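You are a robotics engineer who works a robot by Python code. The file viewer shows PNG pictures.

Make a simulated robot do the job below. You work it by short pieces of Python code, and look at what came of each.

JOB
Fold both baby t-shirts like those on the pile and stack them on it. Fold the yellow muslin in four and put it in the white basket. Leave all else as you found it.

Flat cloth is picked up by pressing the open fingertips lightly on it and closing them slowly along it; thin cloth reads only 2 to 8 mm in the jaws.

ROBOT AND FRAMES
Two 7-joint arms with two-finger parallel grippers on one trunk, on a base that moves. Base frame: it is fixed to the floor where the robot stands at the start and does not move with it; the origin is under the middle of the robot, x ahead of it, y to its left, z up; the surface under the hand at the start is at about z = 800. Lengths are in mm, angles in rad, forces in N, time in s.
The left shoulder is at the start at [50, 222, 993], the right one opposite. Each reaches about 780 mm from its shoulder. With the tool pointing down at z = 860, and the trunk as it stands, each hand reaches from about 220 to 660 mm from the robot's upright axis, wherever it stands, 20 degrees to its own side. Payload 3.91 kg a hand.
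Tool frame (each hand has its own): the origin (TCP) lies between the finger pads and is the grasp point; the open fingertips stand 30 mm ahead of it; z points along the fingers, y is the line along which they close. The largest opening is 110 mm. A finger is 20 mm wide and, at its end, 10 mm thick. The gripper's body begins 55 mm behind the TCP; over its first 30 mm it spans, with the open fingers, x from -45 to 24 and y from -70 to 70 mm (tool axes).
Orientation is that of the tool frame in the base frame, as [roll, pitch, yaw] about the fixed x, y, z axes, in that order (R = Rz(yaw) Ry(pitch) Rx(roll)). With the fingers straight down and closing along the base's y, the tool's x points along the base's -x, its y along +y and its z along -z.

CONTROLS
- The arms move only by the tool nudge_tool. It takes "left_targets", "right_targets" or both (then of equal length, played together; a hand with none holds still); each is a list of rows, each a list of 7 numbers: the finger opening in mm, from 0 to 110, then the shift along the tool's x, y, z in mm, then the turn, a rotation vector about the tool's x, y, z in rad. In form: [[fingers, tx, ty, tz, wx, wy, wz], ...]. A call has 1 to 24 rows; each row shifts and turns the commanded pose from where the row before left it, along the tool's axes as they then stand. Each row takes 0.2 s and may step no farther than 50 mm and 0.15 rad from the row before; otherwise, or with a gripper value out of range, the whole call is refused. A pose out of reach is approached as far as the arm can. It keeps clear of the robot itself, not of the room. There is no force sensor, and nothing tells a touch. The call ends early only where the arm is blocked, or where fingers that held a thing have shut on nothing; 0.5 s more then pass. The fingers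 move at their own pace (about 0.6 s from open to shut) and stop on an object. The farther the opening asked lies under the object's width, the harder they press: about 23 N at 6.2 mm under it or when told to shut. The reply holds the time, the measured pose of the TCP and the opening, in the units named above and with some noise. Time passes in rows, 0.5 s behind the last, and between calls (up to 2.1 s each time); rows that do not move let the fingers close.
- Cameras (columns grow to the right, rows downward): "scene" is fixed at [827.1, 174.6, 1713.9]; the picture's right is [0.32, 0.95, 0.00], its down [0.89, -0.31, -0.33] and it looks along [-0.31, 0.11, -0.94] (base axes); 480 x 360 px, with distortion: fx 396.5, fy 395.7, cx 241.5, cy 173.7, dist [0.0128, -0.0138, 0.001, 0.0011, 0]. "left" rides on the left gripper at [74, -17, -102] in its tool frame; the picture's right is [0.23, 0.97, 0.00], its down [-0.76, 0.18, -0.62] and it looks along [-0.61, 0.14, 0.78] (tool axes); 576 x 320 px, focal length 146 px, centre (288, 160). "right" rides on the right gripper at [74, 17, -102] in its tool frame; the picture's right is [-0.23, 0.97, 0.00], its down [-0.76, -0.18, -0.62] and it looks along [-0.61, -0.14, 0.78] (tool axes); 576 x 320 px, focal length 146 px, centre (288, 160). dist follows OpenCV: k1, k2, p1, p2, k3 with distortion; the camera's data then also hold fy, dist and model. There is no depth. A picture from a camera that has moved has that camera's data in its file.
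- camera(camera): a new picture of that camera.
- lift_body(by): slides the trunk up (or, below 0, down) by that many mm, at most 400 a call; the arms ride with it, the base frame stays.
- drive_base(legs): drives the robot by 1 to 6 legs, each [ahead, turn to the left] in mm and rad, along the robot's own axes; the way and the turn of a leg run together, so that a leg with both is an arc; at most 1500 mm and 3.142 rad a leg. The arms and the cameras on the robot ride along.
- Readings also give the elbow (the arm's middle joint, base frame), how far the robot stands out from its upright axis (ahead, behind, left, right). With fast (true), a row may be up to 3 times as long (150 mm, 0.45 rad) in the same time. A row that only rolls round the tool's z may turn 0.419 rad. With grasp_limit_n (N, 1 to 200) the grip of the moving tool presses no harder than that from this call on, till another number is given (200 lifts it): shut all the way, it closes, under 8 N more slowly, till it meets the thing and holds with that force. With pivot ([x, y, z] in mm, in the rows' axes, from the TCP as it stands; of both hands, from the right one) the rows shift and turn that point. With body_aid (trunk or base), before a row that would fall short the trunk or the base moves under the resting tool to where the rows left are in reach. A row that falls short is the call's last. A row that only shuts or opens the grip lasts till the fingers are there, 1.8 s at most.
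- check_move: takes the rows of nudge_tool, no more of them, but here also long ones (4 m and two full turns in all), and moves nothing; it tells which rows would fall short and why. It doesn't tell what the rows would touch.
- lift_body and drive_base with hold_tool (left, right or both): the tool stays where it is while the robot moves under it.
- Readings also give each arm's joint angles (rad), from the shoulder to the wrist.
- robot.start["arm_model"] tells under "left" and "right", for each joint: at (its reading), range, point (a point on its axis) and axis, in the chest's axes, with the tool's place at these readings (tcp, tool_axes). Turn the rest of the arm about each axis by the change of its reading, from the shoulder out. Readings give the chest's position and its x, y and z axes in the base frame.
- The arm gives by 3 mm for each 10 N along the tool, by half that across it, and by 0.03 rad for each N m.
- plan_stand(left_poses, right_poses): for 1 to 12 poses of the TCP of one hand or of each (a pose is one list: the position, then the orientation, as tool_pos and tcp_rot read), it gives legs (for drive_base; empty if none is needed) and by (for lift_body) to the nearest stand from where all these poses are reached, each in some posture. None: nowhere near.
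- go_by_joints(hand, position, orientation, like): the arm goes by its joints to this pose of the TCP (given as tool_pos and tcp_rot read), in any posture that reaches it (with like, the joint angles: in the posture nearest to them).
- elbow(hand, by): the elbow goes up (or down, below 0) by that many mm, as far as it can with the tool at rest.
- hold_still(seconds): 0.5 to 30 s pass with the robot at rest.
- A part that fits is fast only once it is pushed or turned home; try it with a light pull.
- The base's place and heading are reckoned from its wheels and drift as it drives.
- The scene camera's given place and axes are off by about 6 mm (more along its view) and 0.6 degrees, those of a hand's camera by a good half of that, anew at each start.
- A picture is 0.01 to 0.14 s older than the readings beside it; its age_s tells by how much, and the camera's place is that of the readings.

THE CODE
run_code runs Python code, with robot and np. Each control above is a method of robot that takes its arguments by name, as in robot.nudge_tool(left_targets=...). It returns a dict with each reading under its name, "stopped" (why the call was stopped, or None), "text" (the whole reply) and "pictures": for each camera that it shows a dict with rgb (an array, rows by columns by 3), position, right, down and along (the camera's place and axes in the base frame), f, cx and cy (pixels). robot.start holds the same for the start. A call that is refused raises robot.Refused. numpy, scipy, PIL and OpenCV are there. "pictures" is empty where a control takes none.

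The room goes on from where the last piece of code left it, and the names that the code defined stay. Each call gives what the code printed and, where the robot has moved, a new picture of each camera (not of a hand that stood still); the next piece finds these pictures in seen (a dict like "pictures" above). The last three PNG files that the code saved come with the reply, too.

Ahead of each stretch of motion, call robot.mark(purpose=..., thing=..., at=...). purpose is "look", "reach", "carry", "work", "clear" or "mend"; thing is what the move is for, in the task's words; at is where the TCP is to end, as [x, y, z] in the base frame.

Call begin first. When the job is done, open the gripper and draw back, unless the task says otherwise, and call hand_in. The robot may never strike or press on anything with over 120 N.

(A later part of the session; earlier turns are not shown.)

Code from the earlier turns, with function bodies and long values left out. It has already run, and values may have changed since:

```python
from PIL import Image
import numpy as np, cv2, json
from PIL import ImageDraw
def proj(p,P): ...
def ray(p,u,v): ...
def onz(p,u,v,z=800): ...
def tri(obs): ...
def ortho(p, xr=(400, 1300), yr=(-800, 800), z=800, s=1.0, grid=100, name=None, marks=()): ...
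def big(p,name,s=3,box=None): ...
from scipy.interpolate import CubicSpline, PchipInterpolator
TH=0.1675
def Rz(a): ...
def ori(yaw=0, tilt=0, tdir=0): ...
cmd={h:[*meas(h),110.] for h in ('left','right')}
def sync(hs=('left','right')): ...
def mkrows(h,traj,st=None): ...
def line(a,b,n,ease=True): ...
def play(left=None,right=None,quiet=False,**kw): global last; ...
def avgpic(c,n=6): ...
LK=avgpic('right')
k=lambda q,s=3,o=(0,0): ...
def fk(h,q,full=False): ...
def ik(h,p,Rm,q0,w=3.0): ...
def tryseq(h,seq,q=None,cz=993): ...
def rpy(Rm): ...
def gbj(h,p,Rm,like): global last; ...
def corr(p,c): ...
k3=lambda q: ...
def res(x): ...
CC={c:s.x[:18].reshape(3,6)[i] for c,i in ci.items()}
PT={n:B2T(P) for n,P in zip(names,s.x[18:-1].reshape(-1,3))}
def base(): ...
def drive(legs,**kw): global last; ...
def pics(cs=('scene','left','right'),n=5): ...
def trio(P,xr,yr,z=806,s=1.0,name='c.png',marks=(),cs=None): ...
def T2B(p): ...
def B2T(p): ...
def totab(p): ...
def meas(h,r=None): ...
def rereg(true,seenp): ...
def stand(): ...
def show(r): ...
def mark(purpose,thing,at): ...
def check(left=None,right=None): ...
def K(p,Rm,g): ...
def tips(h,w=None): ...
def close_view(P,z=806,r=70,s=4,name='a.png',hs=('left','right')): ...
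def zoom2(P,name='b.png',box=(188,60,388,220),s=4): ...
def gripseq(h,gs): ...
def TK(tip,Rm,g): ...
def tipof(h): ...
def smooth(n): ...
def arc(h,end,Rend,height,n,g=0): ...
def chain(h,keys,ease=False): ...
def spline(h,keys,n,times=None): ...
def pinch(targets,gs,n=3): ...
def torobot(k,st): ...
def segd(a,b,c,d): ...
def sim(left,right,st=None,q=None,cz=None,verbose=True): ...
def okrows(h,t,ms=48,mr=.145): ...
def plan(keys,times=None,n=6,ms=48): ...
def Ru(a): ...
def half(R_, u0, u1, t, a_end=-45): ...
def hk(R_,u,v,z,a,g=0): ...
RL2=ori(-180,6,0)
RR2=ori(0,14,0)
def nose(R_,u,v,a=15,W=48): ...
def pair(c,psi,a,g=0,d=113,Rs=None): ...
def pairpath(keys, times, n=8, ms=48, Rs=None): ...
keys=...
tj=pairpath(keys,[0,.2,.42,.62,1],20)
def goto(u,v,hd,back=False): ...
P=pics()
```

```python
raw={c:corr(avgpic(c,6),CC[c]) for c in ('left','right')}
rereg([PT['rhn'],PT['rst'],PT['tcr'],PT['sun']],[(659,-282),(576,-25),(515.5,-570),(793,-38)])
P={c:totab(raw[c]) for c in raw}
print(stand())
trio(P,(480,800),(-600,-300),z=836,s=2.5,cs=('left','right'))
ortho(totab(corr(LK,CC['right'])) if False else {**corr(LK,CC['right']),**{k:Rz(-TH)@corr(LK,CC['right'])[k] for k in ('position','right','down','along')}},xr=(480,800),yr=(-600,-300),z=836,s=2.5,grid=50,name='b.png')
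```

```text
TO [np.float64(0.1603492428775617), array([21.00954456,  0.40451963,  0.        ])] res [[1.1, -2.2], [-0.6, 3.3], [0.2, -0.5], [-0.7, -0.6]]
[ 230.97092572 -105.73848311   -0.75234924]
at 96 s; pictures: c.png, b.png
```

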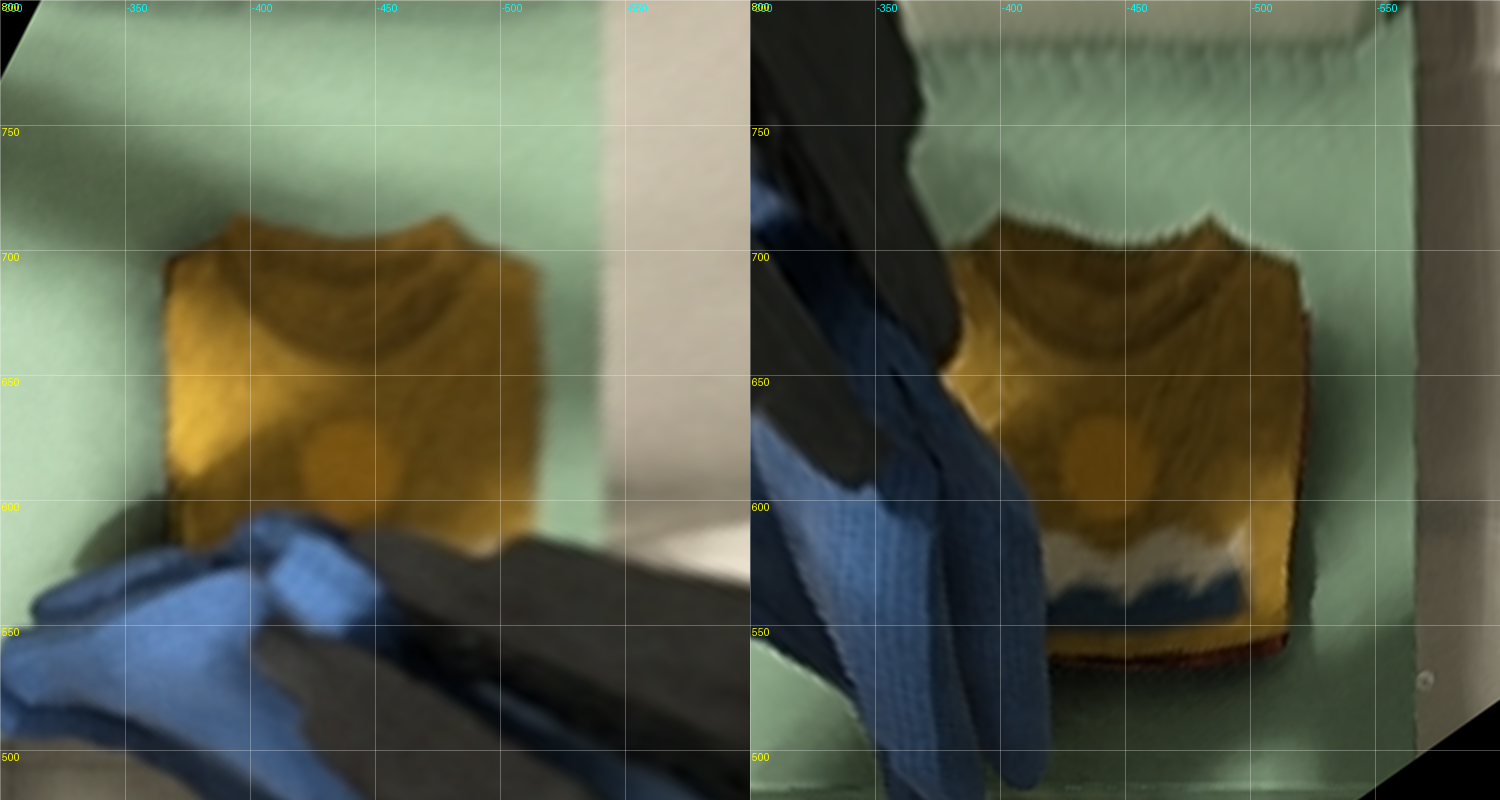

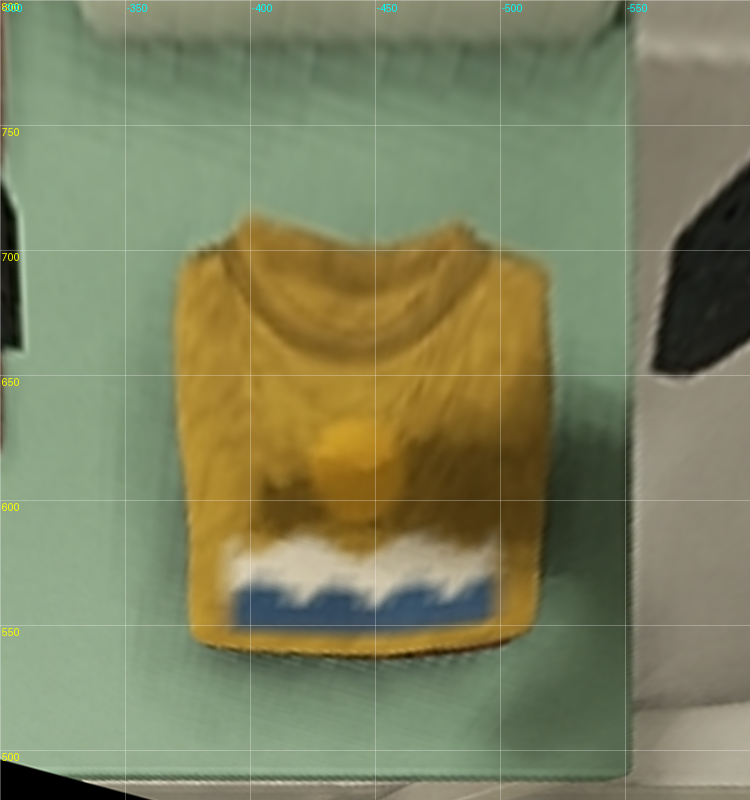

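```python
def pairstate(Rs=None):
    Rs=Rs or (RL2,RR2); a,b=tipof('left'),tipof('right'); e=a-b; psi=np.arctan2(e[1],e[0])
    M=Rz(-psi)@cmd['left'][1]@Rs[0].T
    return (*((a+b)/2),np.degrees(psi),np.degrees(np.arctan2(M[2,1],M[1,1])),np.linalg.norm(e),cmd['left'][2])
s0=pairstate(); print(np.round(s0,1))
ks=[pair((650,-444,990),90,-62),pair((610,-444,935),90,-64),pair((562,-444,858),90,-66),pair((520,-444,868),90,-66)]
sim([k['left'] for k in ks],[k['right'] for k in ks]); check([k['left'] for k in ks],[k['right'] for k in ks])
tj=pairpath([s0,(600,-420,1010,72,-40,113,0),(650,-444,990,90,-62,113,0)],[0,.55,1],10)
if check(**tj):
    r=play(**tj)
    P=pics(('left','right')); zoom2(P,box=(138,20,438,220),s=3)
```

```text
[ 523.5 -381.4 1009.4   47.1  -12.   112.9    0. ]
0  l e0.0/0.000 q[2.38, -0.1, -2.14, 1.55, 1.59, -1.75, 0.56] r e0.1/0.000 q[1.57, 0.63, -1.25, 1.59, 1.66, -0.79, -1.53] d 126
1  l e0.0/0.000 q[2.31, -0.22, -2.14, 1.61, 1.59, -1.77, 0.76] r e0.0/0.000 q[1.44, 0.8, -1.28, 1.8, 1.59, -0.65, -1.52] d 126
2  l e0.1/0.000 q[2.1, -0.37, -2.14, 1.59, 1.54, -1.87, 0.98] r e0.0/0.000 q[1.25, 0.98, -1.34, 1.96, 1.52, -0.44, -1.6] d 126
3  l e10.3/0.029 q[2.07, -0.37, -2.02, 1.61, 1.53, -1.98, 1.01] r e0.0/0.000 q[1.24, 1.13, -1.31, 2.09, 1.6, -0.44, -1.66] d 132
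check: left hand would fall short: row 4 (row 4: the arm would meet the robot's body; short by 8.0 mm and 0.0 rad; the last pose is in reach with the trunk moved by -150.0 mm; with body_aid the robot looks for a place from which the rows are in reach)
check: every row is in reach
t 98.3 stopped None
left [ 623.9 -390.2 1004. ] err [ 0.2  0.4 -0. ] 0.004 grip 7.3 q [2.38, -0.09, -2.13, 1.56, 1.57, -1.76, 0.56]
right [ 624.8 -507.6 1003.2] err [ 0.5  0.2 -0.5] 0.002 grip 7.0 q [1.56, 0.63, -1.23, 1.6, 1.64, -0.81, -1.52]
chest z 991.7 stand [ 231.07  -105.754   -0.752]
at 99 s; pictures: scene, right, left, b.png
```

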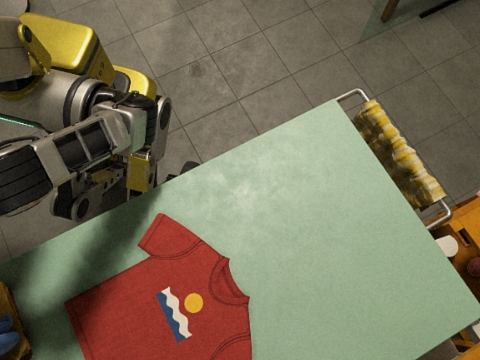

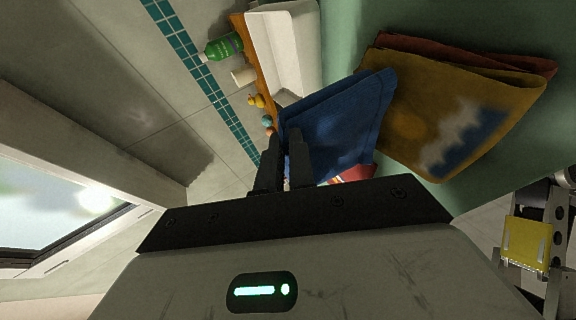

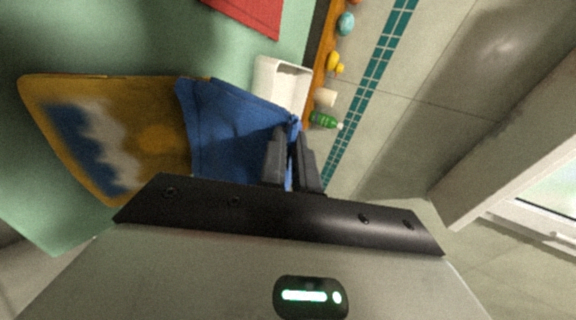

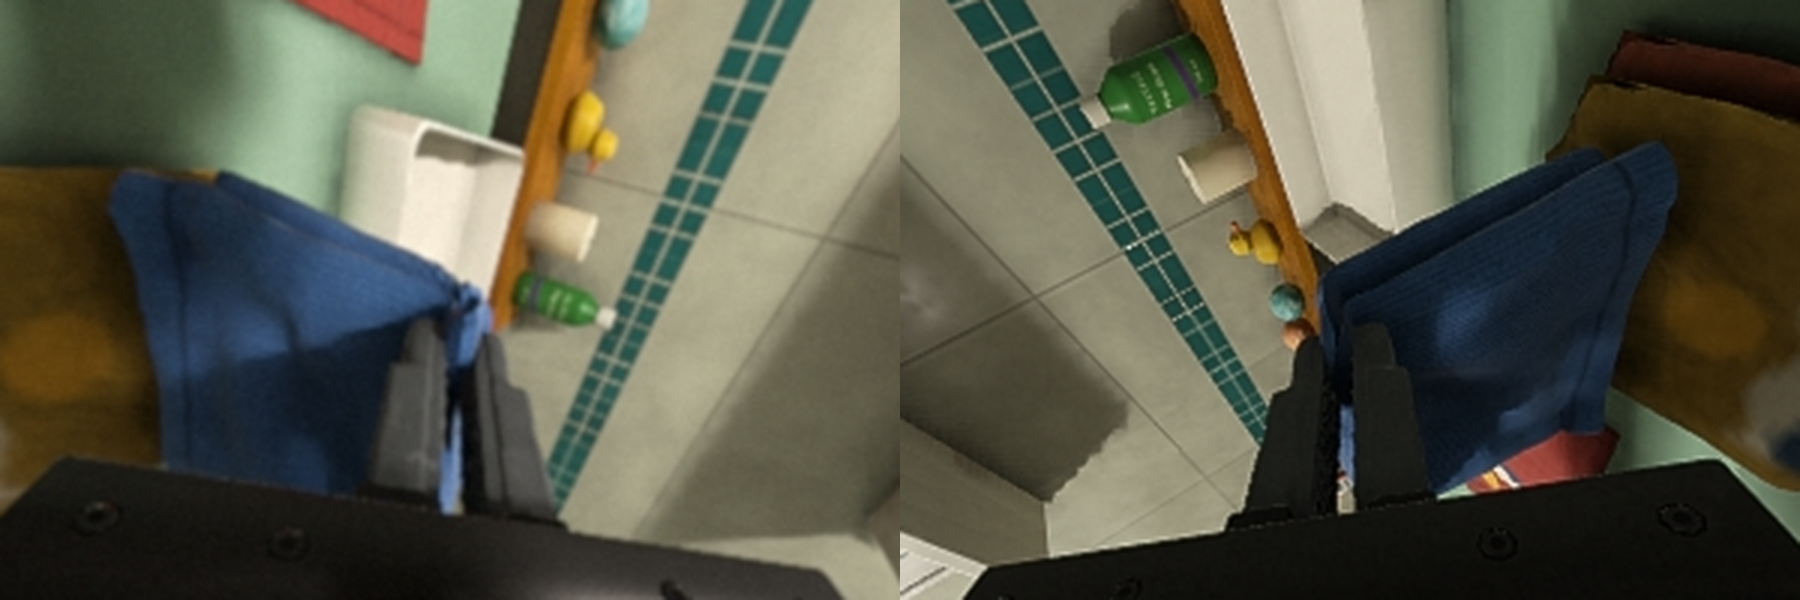

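```python
print('hem L',tri([(P['left'],177,81),(P['right'],373,164)]))
def onv(p,a,b,v):
    d=ray(p,a,b); o=np.array(p['position']); return (o+d*(v-o[1])/d[1]).round()
print('hem R',[onv(P['right'],395,69,v).tolist() for v in (-510,-520)])
print('shoulder R',[onv(P['right'],368,70,v).tolist() for v in (-510,-520)],'shoulder L',[onv(P['left'],212,78,v).tolist() for v in (-370,-378)])
def side(p,v,ur=(500,780),zr=(780,1020),s=3):
    us=ur[0]+np.arange(int((ur[1]-ur[0])*s))/s; zs=zr[1]-np.arange(int((zr[1]-zr[0])*s))/s
    Z,U=np.meshgrid(zs,us,indexing='ij'); a,b=proj(p,np.stack([U,np.full_like(U,v),Z],-1))
    im=Image.fromarray(cv2.remap(p['rgb'],a.astype(np.float32),b.astype(np.float32),cv2.INTER_CUBIC)); d=ImageDraw.Draw(im,'RGBA')
    for u in range(int(np.ceil(ur[0]/50))*50,ur[1],50): d.line([((u-ur[0])*s,0),((u-ur[0])*s,im.height)],fill=(255,255,255,70)); d.text(((u-ur[0])*s+2,2),str(u),fill='cyan')
    for z in range(int(np.ceil(zr[0]/50))*50,zr[1],50): d.line([(0,(zr[1]-z)*s),(im.width,(zr[1]-z)*s)],fill=(255,255,255,70)); d.text((2,(zr[1]-z)*s),str(z),fill='yellow')
    return im
def cat(ims,name):
    im=Image.new('RGB',(sum(i.width for i in ims),max(i.height for i in ims))); x=0
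    for i in ims: im.paste(i,(x,0)); x+=i.width
    im.save(name)
cat([side(P['left'],-372),side(P['right'],-517)],'a.png')
```

```text
hem L (array([ 624.5, -366.6,  865.5]), array([2.9, 2.9]))
hem R [[645.0, -510.0, 849.0], [634.0, -520.0, 868.0]]
shoulder R [[667.0, -510.0, 863.0], [654.0, -520.0, 881.0]] shoulder L [[708.0, -370.0, 820.0], [745.0, -378.0, 776.0]]
at 99 s; pictures: a.png
```

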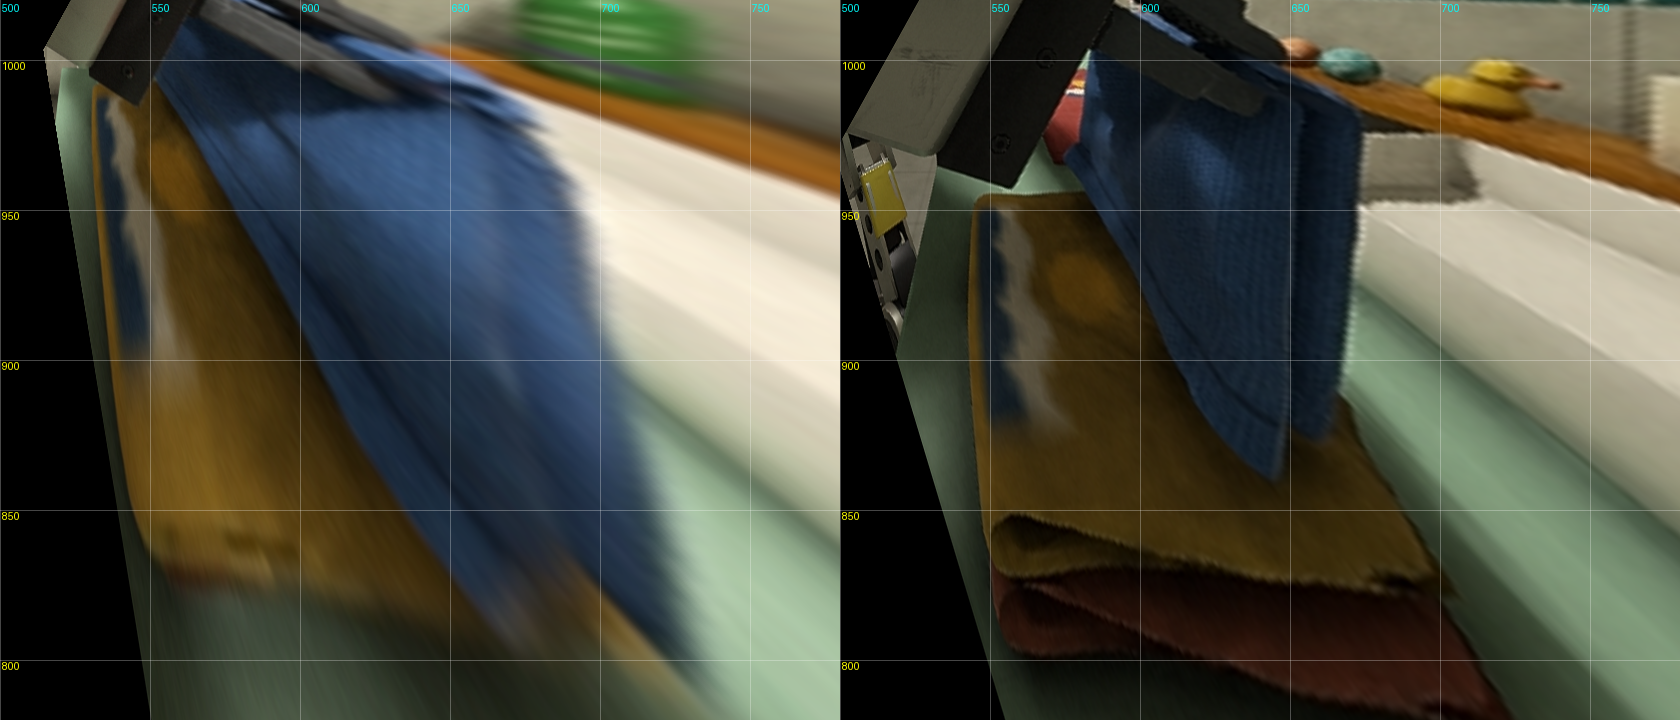

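```python
s0=pairstate()
keys=[s0,(712,-444,986,90,-62,113,0),(716,-444,963,90,-62,113,0),(680,-444,953,90,-62,113,0),(635,-444,928,90,-62,113,0),(598,-444,896,90,-61,113,0),(566,-444,866,90,-60,113,0)]
tj=pairpath(keys,[0,.2,.33,.48,.65,.82,1],20)
if check(**tj):
    r=play(**tj)
    P=pics(); zoom2(P,box=(138,20,438,220),s=3); big(P['scene'],'a.png',10,(0,270,70,360))
```

```text
check: every row is in reach
t 103.6 stopped None
left [ 539.9 -391.   880.5] err [-0.3 -0.4 -0.4] 0.006 grip 7.3 q [2.17, -0.32, -2.13, 1.61, 1.61, -1.77, 0.92]
right [ 540.9 -507.6  880.5] err [ 0.1  0.2 -0.1] 0.003 grip 7.0 q [1.31, 0.94, -1.31, 1.94, 1.53, -0.6, -1.54]
chest z 992.7 stand [ 231.07  -105.754   -0.752]
at 105 s; pictures: scene, right, left, b.png, a.png
```

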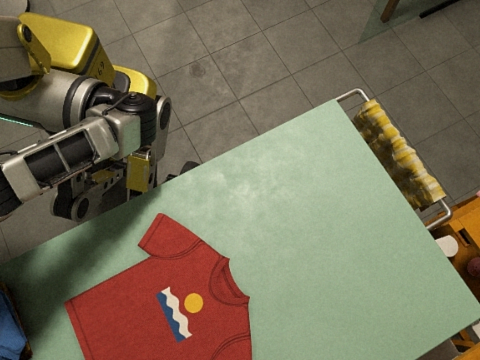

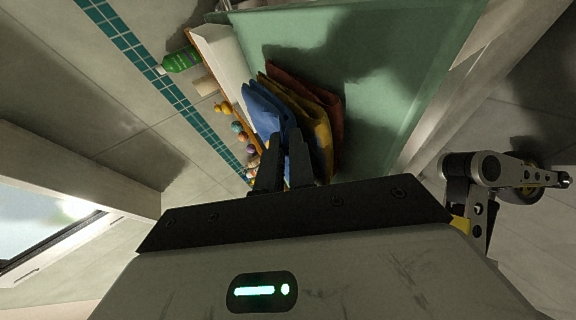

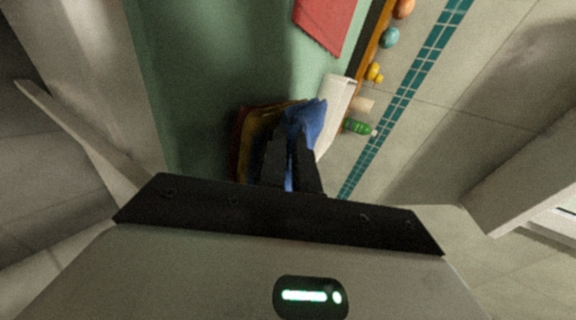

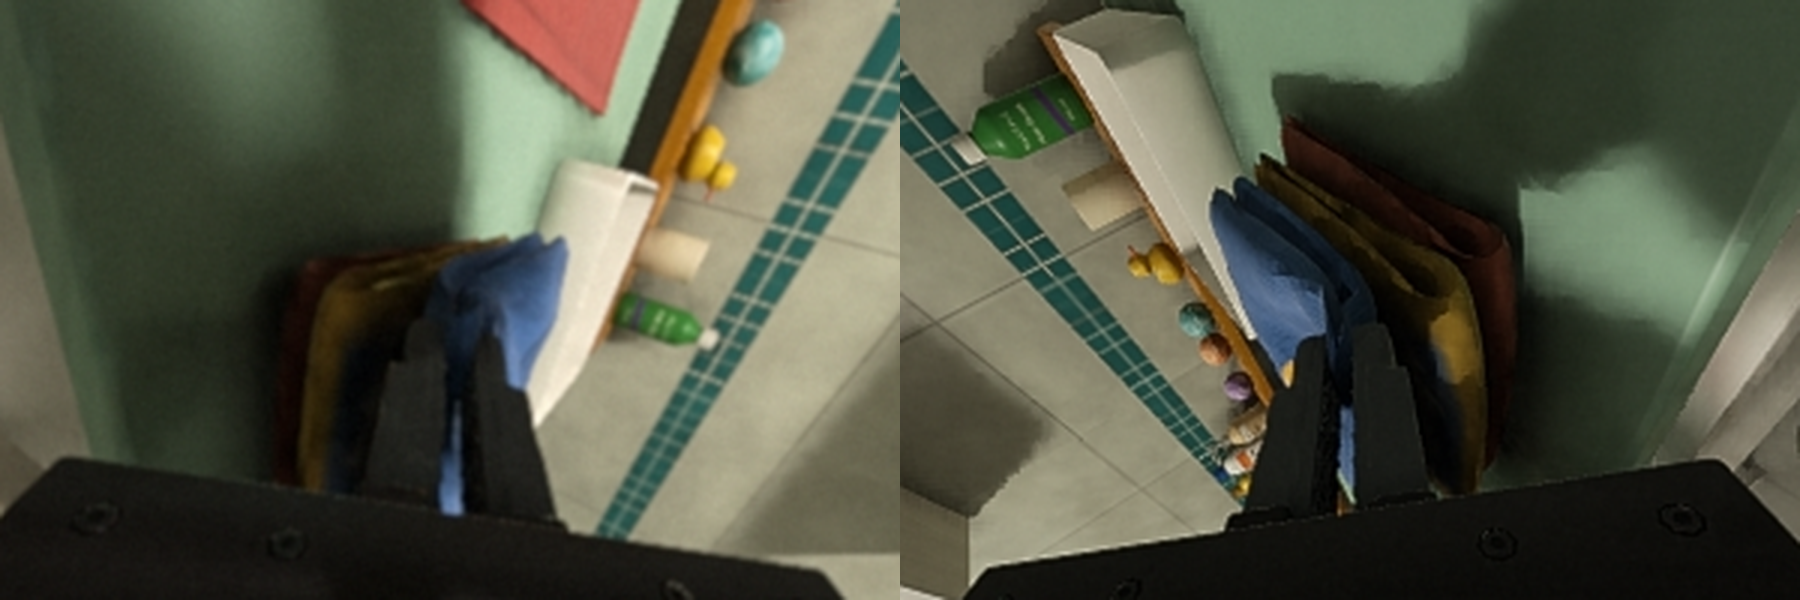

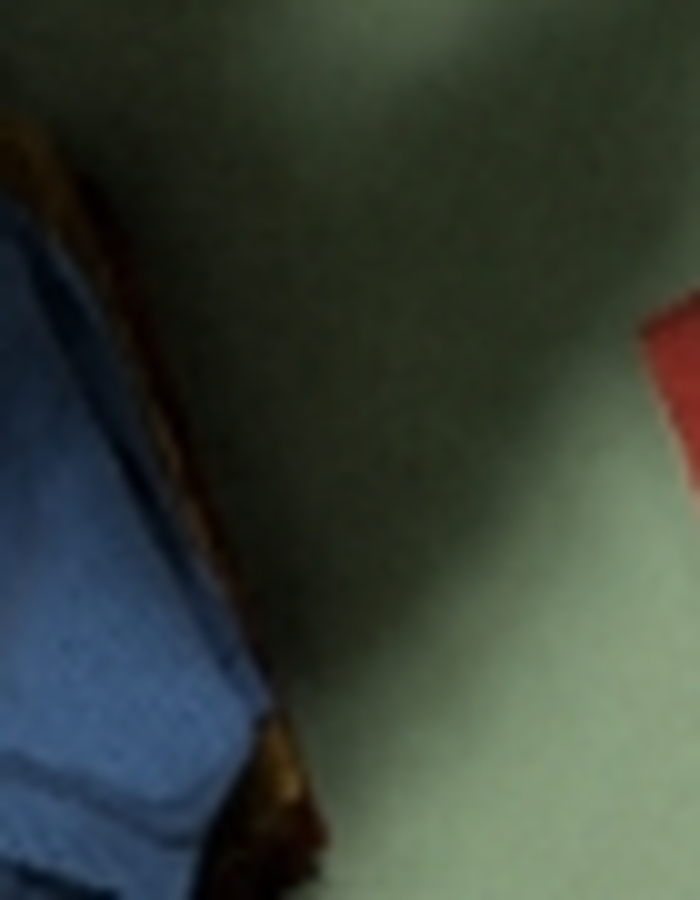

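```python
mark('clear','blue t-shirt on the pile',(560,-430,1000))
s0=pairstate()
t1=pairpath([s0,(565,-444,871,90,-60,113,26)],[0,1],3)
for h in t1: t1[h]=[(p,Rm,26.) for p,Rm,g in t1[h]]
sv={h:list(cmd[h]) for h in cmd}
for h in t1: cmd[h]=list(t1[h][-1])
t2=pairpath([pairstate(),(528,-444,880,90,-53,113,28),(515,-442,915,88,-42,120,34),(560,-430,975,80,-15,150,44)],[0,.35,.58,1],14)
cmd.update(sv)
tj={h:t1[h]+t2[h] for h in t1}
if check(**tj):
    r=play(**tj)
    P=pics(); zoom2(P,box=(138,0,438,200),s=3); trio(P,(480,800),(-600,-300),z=858,s=2.5,cs=('left','right'))
```

```text
check: every row is in reach
t 109.3 stopped None
left [ 565.7 -358.  1003.8] err [ 0.8 -0.1 -0. ] 0.004 grip 45.1 q [2.2, 0.24, -1.71, 1.55, 1.96, -1.78, 0.28]
right [ 537.7 -509.6 1003.3] err [-0.6  0.1  0.2] 0.003 grip 43.8 q [1.85, 0.51, -1.35, 1.37, 1.9, -1.63, -1.23]
chest z 991.6 stand [ 231.07  -105.754   -0.752]
at 109 s; pictures: scene, right, left, b.png, c.png
```

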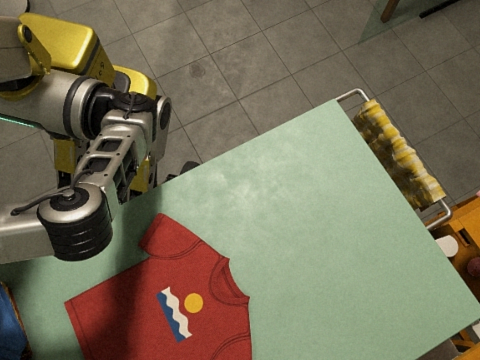

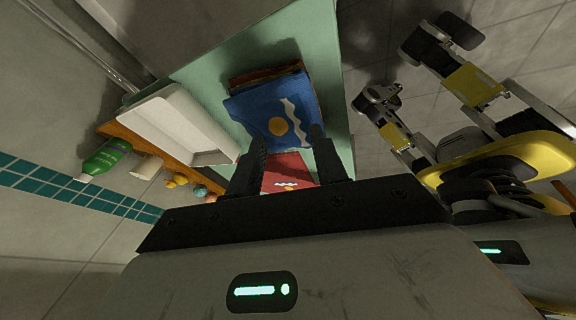

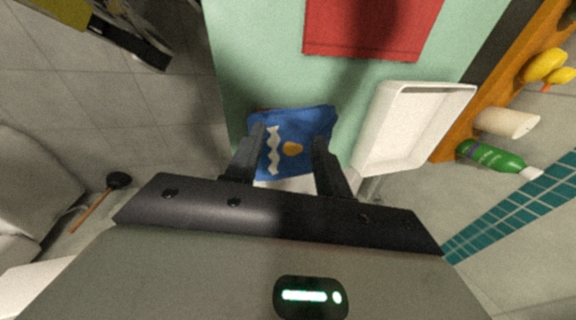

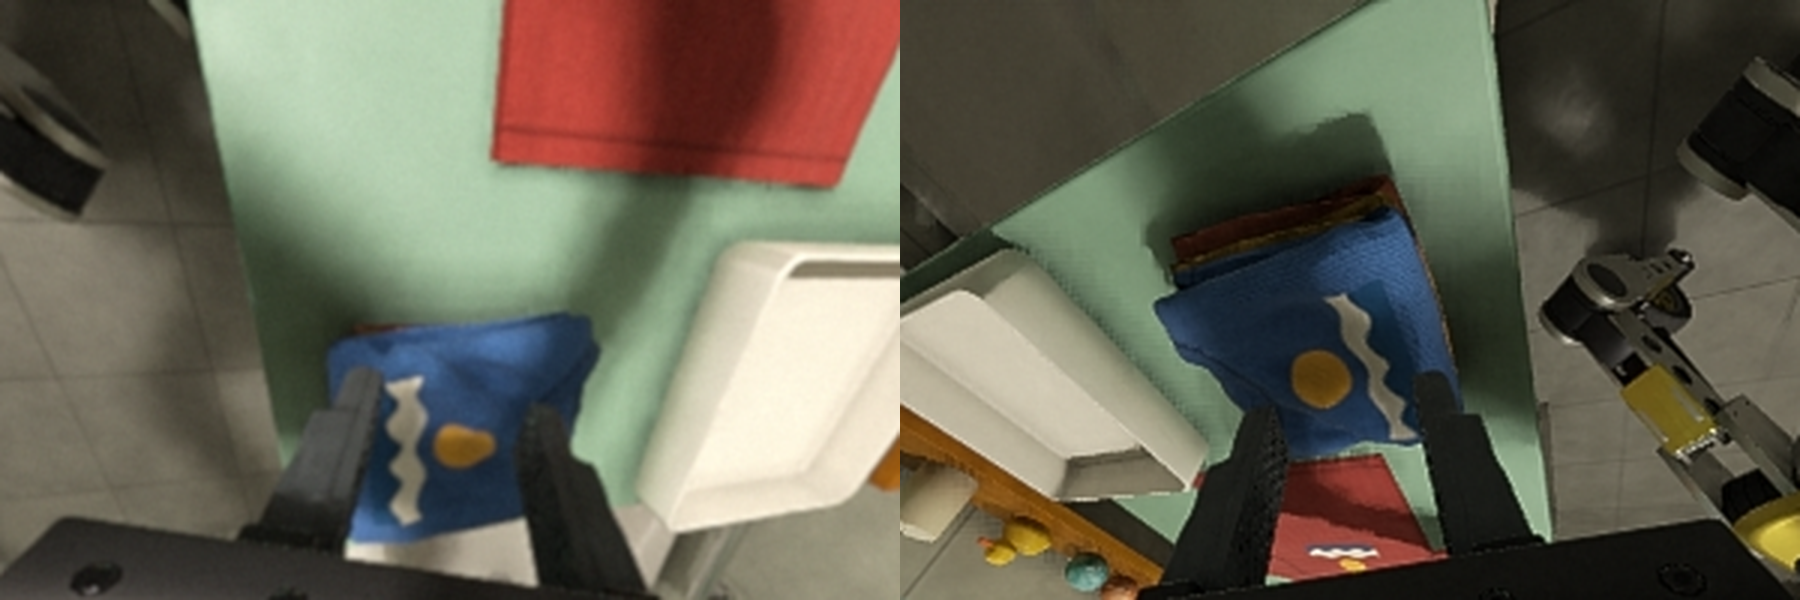

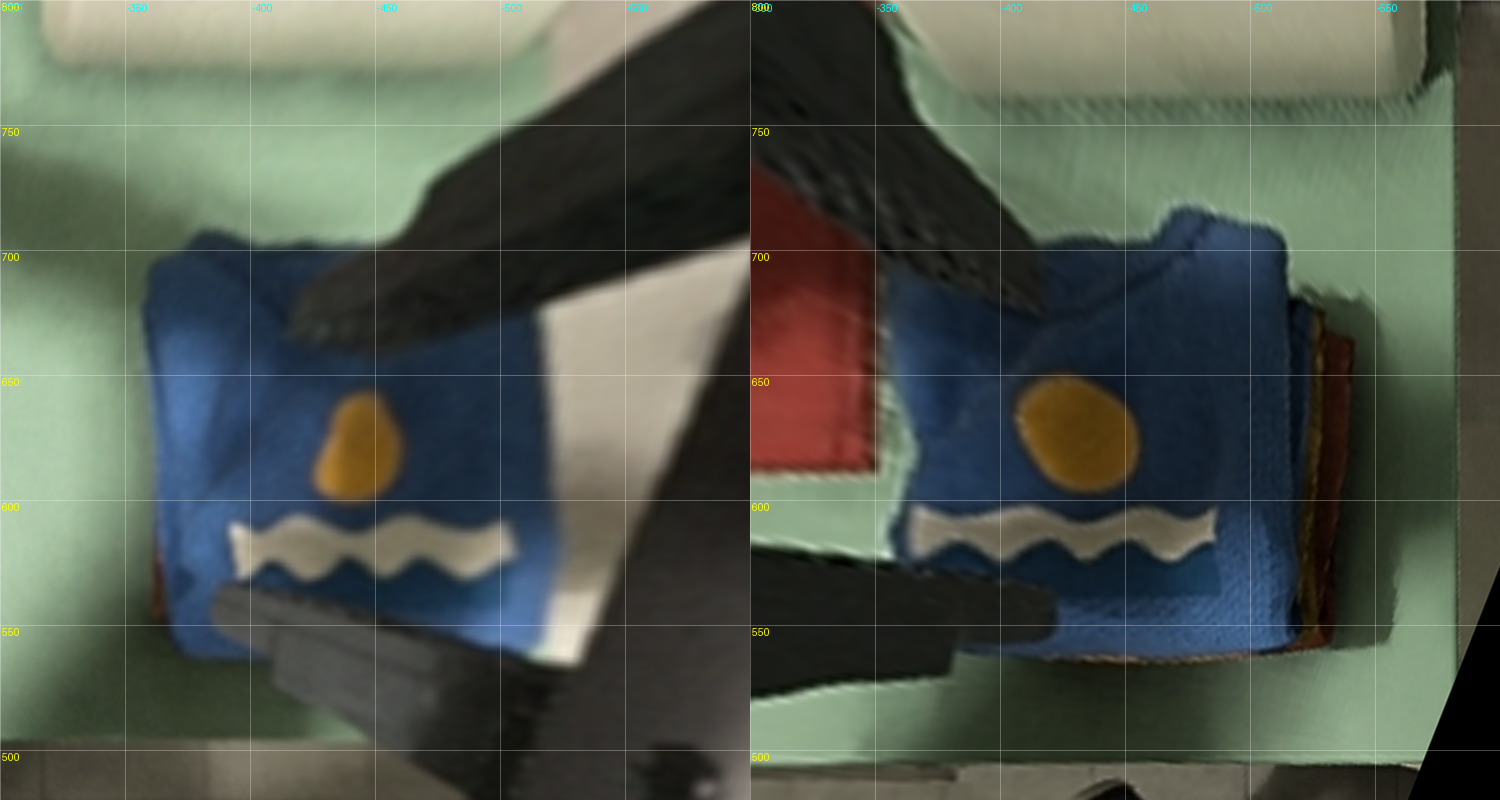

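```python
PB=pics(('left','right'),6)
big(PB['left'],'a.png',6,(330,60,500,200)); big(PB['right'],'b.png',6,(100,60,270,200))
mark('reach','red t-shirt',(850,-118,831))
r=drive([[0,-stand()[2]]])
raw={c:corr(avgpic(c,5),CC[c]) for c in ('left','right')}
P={c:totab(raw[c]) for c in raw}
trio(P,(480,1050),(-450,200),z=806,s=1.3,marks=[PT[n] for n in PT],cs=('left','right'))
```

```text
t 111.8 stopped None
left [ 647.5  -65.2 1003.6] err [0. 0. 0.] 0.0 grip 45.1 q [2.2, 0.23, -1.7, 1.55, 1.96, -1.78, 0.28]
right [ 730.1 -195.2 1003. ] err [0. 0. 0.] 0.0 grip 43.8 q [1.85, 0.51, -1.35, 1.37, 1.89, -1.63, -1.23]
chest z 991.6 stand [ 230.104 -106.713   -0.007]
at 112 s; pictures: scene, right, left, a.png, b.png, c.png
```

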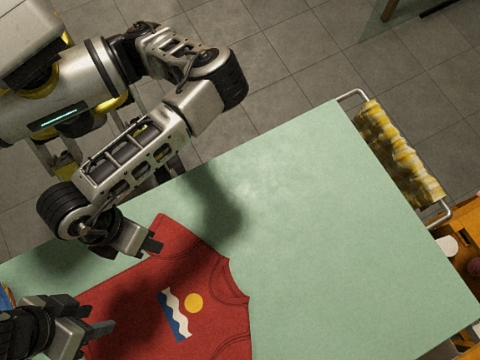

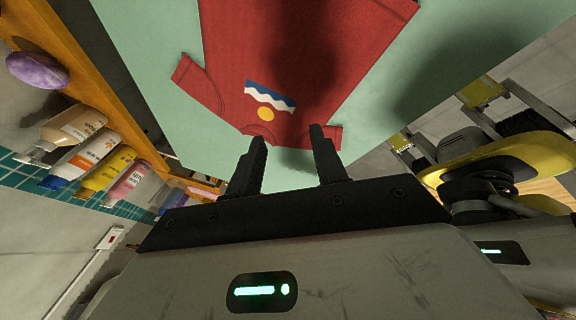

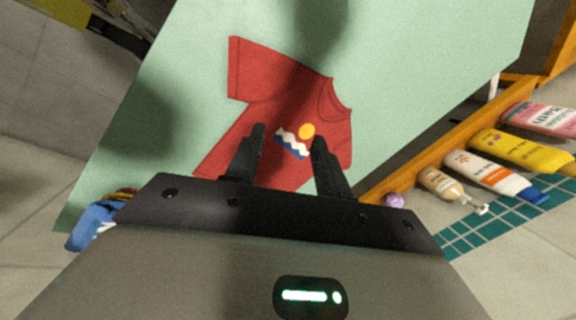

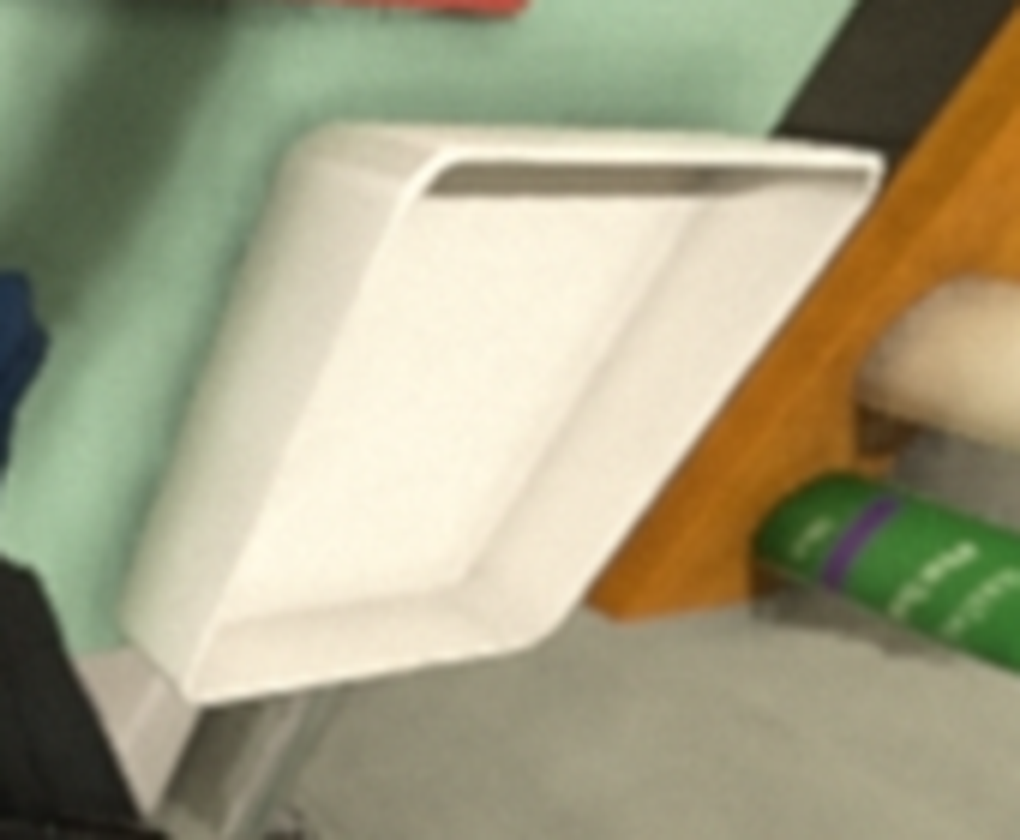

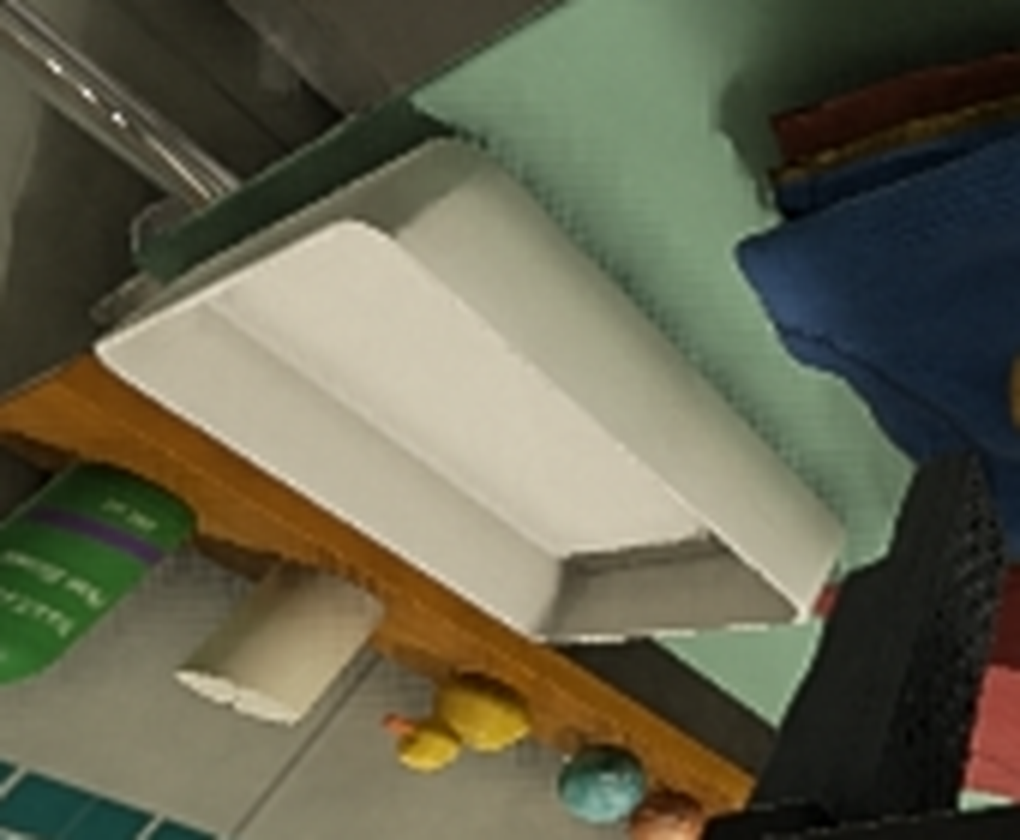

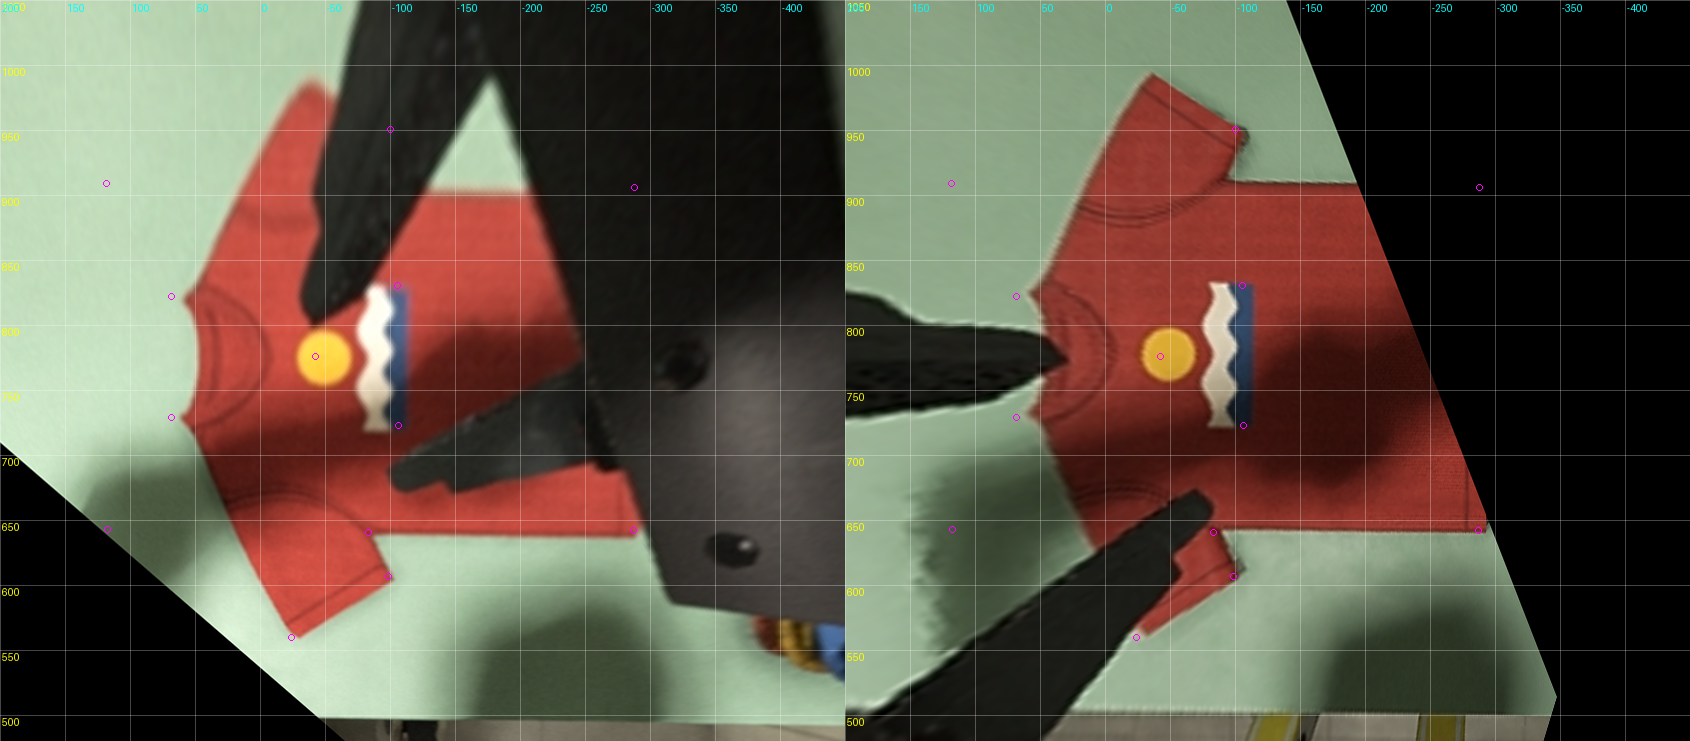

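```python
kk=lambda q,s,o:((q[0]+.5)/s-.5+o[0],(q[1]+.5)/s-.5+o[1])
for n,a,b in [('nl',(428,162),(803,618)),('fl',(885,162),(540,640)),('fr',(540,640),(98,348)),('nr',(190,705),(365,222)),('floor fr',(462,588),(200,290)),('floor fl',(705,195),(565,558))]:
    print(n,tri([(PB['left'],*kk(a,6,(330,60))),(PB['right'],*kk(b,6,(100,60)))]))
rereg([PT[n] for n in ('sun','rnn','rnf','rst','rhn','pn','pf')],[(775.5,-49),(730,59),(822.5,58),(560,-29),(640,-291.5),(720,-113.5),(830,-114)])
print(stand())
YL,YR=ori(-90),ori(90)
kl=[TK((835,36,850),YL,42),TK((850,38,812),YL,42)]; kr=[TK((838,-268,850),YR,42),TK((850,-272,812),YR,42)]
fl=[TK((850,38,802),YL,0),TK((850,50,950),ori(-90,20,0),0),TK((900,63,1085),ori(-90,48,0),0),TK((760,63,960),ori(-90,48,0),0),TK((590,63,824),ori(-90,42,0),0)]
fr=[TK((850,-272,802),YR,0),TK((850,-260,950),ori(90,20,0),0),TK((900,-247,1085),ori(90,48,0),0),TK((760,-247,960),ori(90,48,0),0),TK((590,-247,824),ori(90,42,0),0)]
sim(kl+fl,kr+fr); check(kl+fl,kr+fr)
```

```text
nl (array([ 836. , -328. ,  858.2]), array([2.2, 2.2]))
fl (array([1068.4, -325.4,  856.4]), array([1., 1.]))
fr (array([1064.2, -560. ,  856.9]), array([0.8, 0.8]))
nr (array([ 833.2, -559.6,  860.5]), array([0.8, 0.8]))
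floor fr (array([1058.1, -555.2,  810.8]), array([2., 2.]))
floor fl (array([1061.3, -346. ,  807.9]), array([1.1, 1.1]))
TO [np.float64(0.14795337700490438), array([21.20248003,  2.28400793,  0.        ])] res [[0.5, -1.2], [-0.4, 2.0], [0.4, 2.0], [-0.1, -0.3], [-1.0, -2.2], [1.5, -0.1], [-0.8, -0.1]]
[ 230.94146839 -105.68265375    0.00504662]
0  l e0.2/0.000 q[1.78, 0.17, -1.78, 0.67, 1.83, -1.62, -1.09] r e0.1/0.000 q[1.73, 0.24, -1.61, 0.69, 1.67, -1.68, -1.11] d 303
1  l e0.0/0.000 q[1.7, 0.1, -1.8, 0.51, 1.82, -1.58, -1.18] r e0.0/0.000 q[1.66, 0.2, -1.63, 0.59, 1.65, -1.62, -1.17] d 309
2  l e0.0/0.000 q[1.68, 0.11, -1.8, 0.52, 1.81, -1.56, -1.18] r e0.0/0.000 q[1.64, 0.2, -1.63, 0.6, 1.65, -1.6, -1.17] d 309
3  l e0.1/0.000 q[1.98, 0.38, -1.74, 1.06, 1.69, -1.47, -0.91] r e0.0/0.000 q[1.89, 0.4, -1.56, 1.07, 1.55, -1.56, -0.9] d 309
4  l e0.0/0.000 q[2.13, 0.43, -1.72, 1.11, 1.46, -1.22, -0.86] r e0.0/0.000 q[2.04, 0.39, -1.54, 1.1, 1.31, -1.32, -0.83] d 309
5  l e0.1/0.000 q[2.1, 0.82, -1.78, 2.04, 1.17, -1.29, -0.28] r e0.1/0.000 q[1.94, 0.76, -1.59, 2.02, 1.11, -1.42, -0.26] d 309
6  l e43.9/0.077 q[1.96, 0.82, -1.94, 2.48, 1.0, -1.42, 0.18] r e37.2/0.067 q[1.7, 0.72, -1.68, 2.48, 0.96, -1.65, 0.21] d 265
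check: left hand would fall short: row 7 (row 7: joint 4 at its end (1 is at the shoulder); short by 66.0 mm and 0.017 rad; the last pose is in reach with the trunk moved by -150.0 mm; with body_aid the robot looks for a place from which the rows are in reach)
right hand would fall short: row 7 (row 7: joint 4 at its end (1 is at the shoulder); short by 60.0 mm and 0.017 rad; the last pose is in reach with the trunk moved by -150.0 mm; with body_aid the robot looks for a place from which the rows are in reach)
at 112 s; pictures: scene
```

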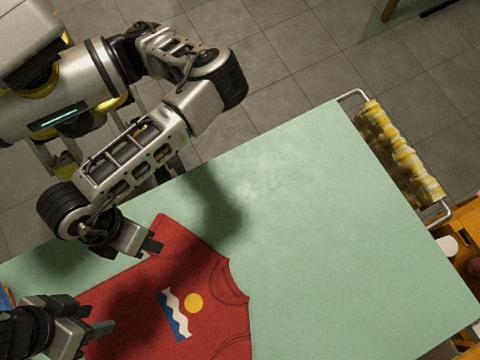

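```python
mark('reach','red t-shirt, shoulder and hem on the far fold line',(850,-117,831))
tj=plan({'left':kl,'right':kr},[0,.8,1],10)
if check(**tj):
    r=play(**tj)
    P=pics(('left','right')); close_view(P,r=90,s=3)
```

```text
check: every row is in reach
t 114.2 stopped None
left [850.2  38.2 842.1] err [0.2 0.2 0.1] 0.003 grip 42.3 q [1.68, 0.11, -1.72, 0.51, 1.74, -1.6, -1.18]
right [ 850.1 -272.1  841.8] err [ 0.1 -0.1 -0.2] 0.003 grip 43.8 q [1.64, 0.21, -1.57, 0.62, 1.61, -1.63, -1.16]
chest z 992.5 stand [ 230.941 -105.683    0.005]
at 114 s; pictures: scene, right, left, a.png
```

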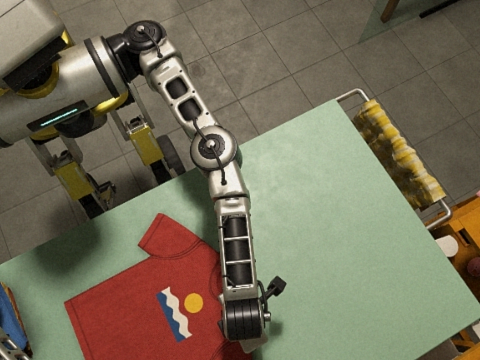

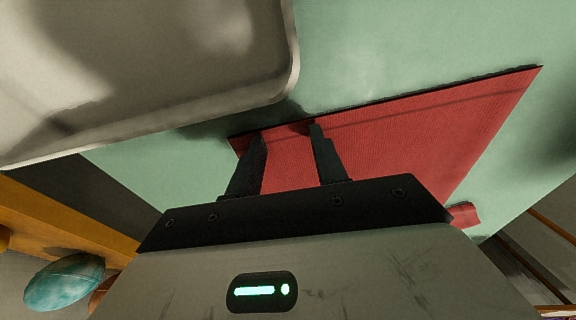

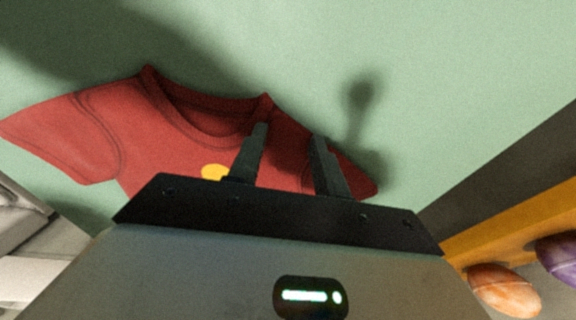

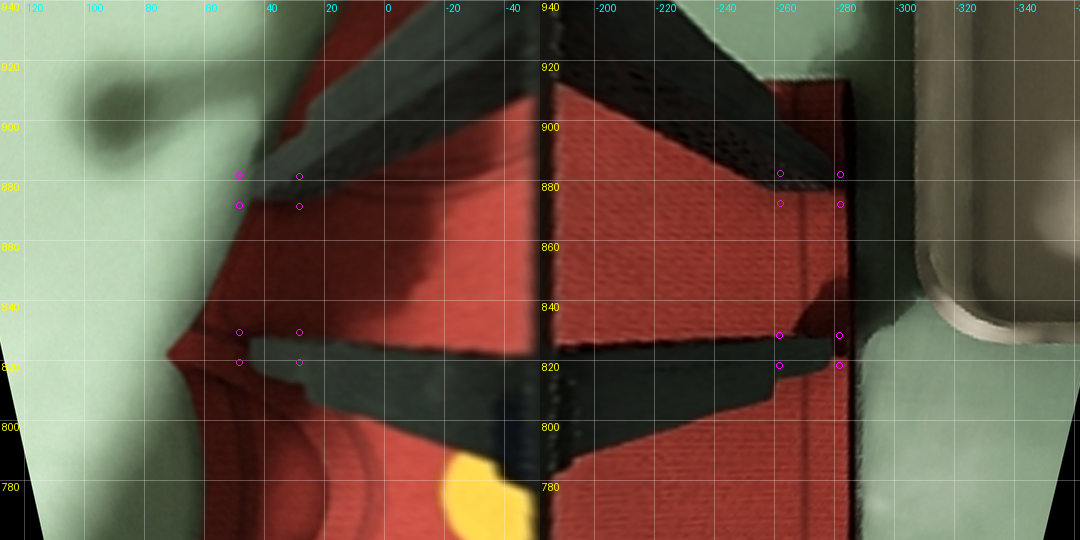

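```python
def closing(k,W):
    # small real moves keep the rows at 0.2 s each
    out=[]; ws=list(np.arange(W-5,6,-5))+[0]
    return [(k[0],k[1],float(w)) for w in ws]
r=pinch({'left':K((850,36,830.5),YL,42),'right':K((853,-270,830.5),YR,43)},[42,34,26,18,10,0])
P=pics(); zoom2(P)
```

```text
t 118.3 stopped None
left [849.1  35.7 832.1] err [-0.9 -0.3  1.6] 0.006 grip 3.8 q [1.66, 0.12, -1.71, 0.55, 1.73, -1.57, -1.15]
right [ 852.5 -269.4  832.9] err [-0.5  0.6  2.4] 0.006 grip 4.2 q [1.62, 0.2, -1.57, 0.59, 1.59, -1.61, -1.17]
chest z 992.5 stand [ 230.941 -105.683    0.005]
at 118 s; pictures: scene, right, left, b.png
```

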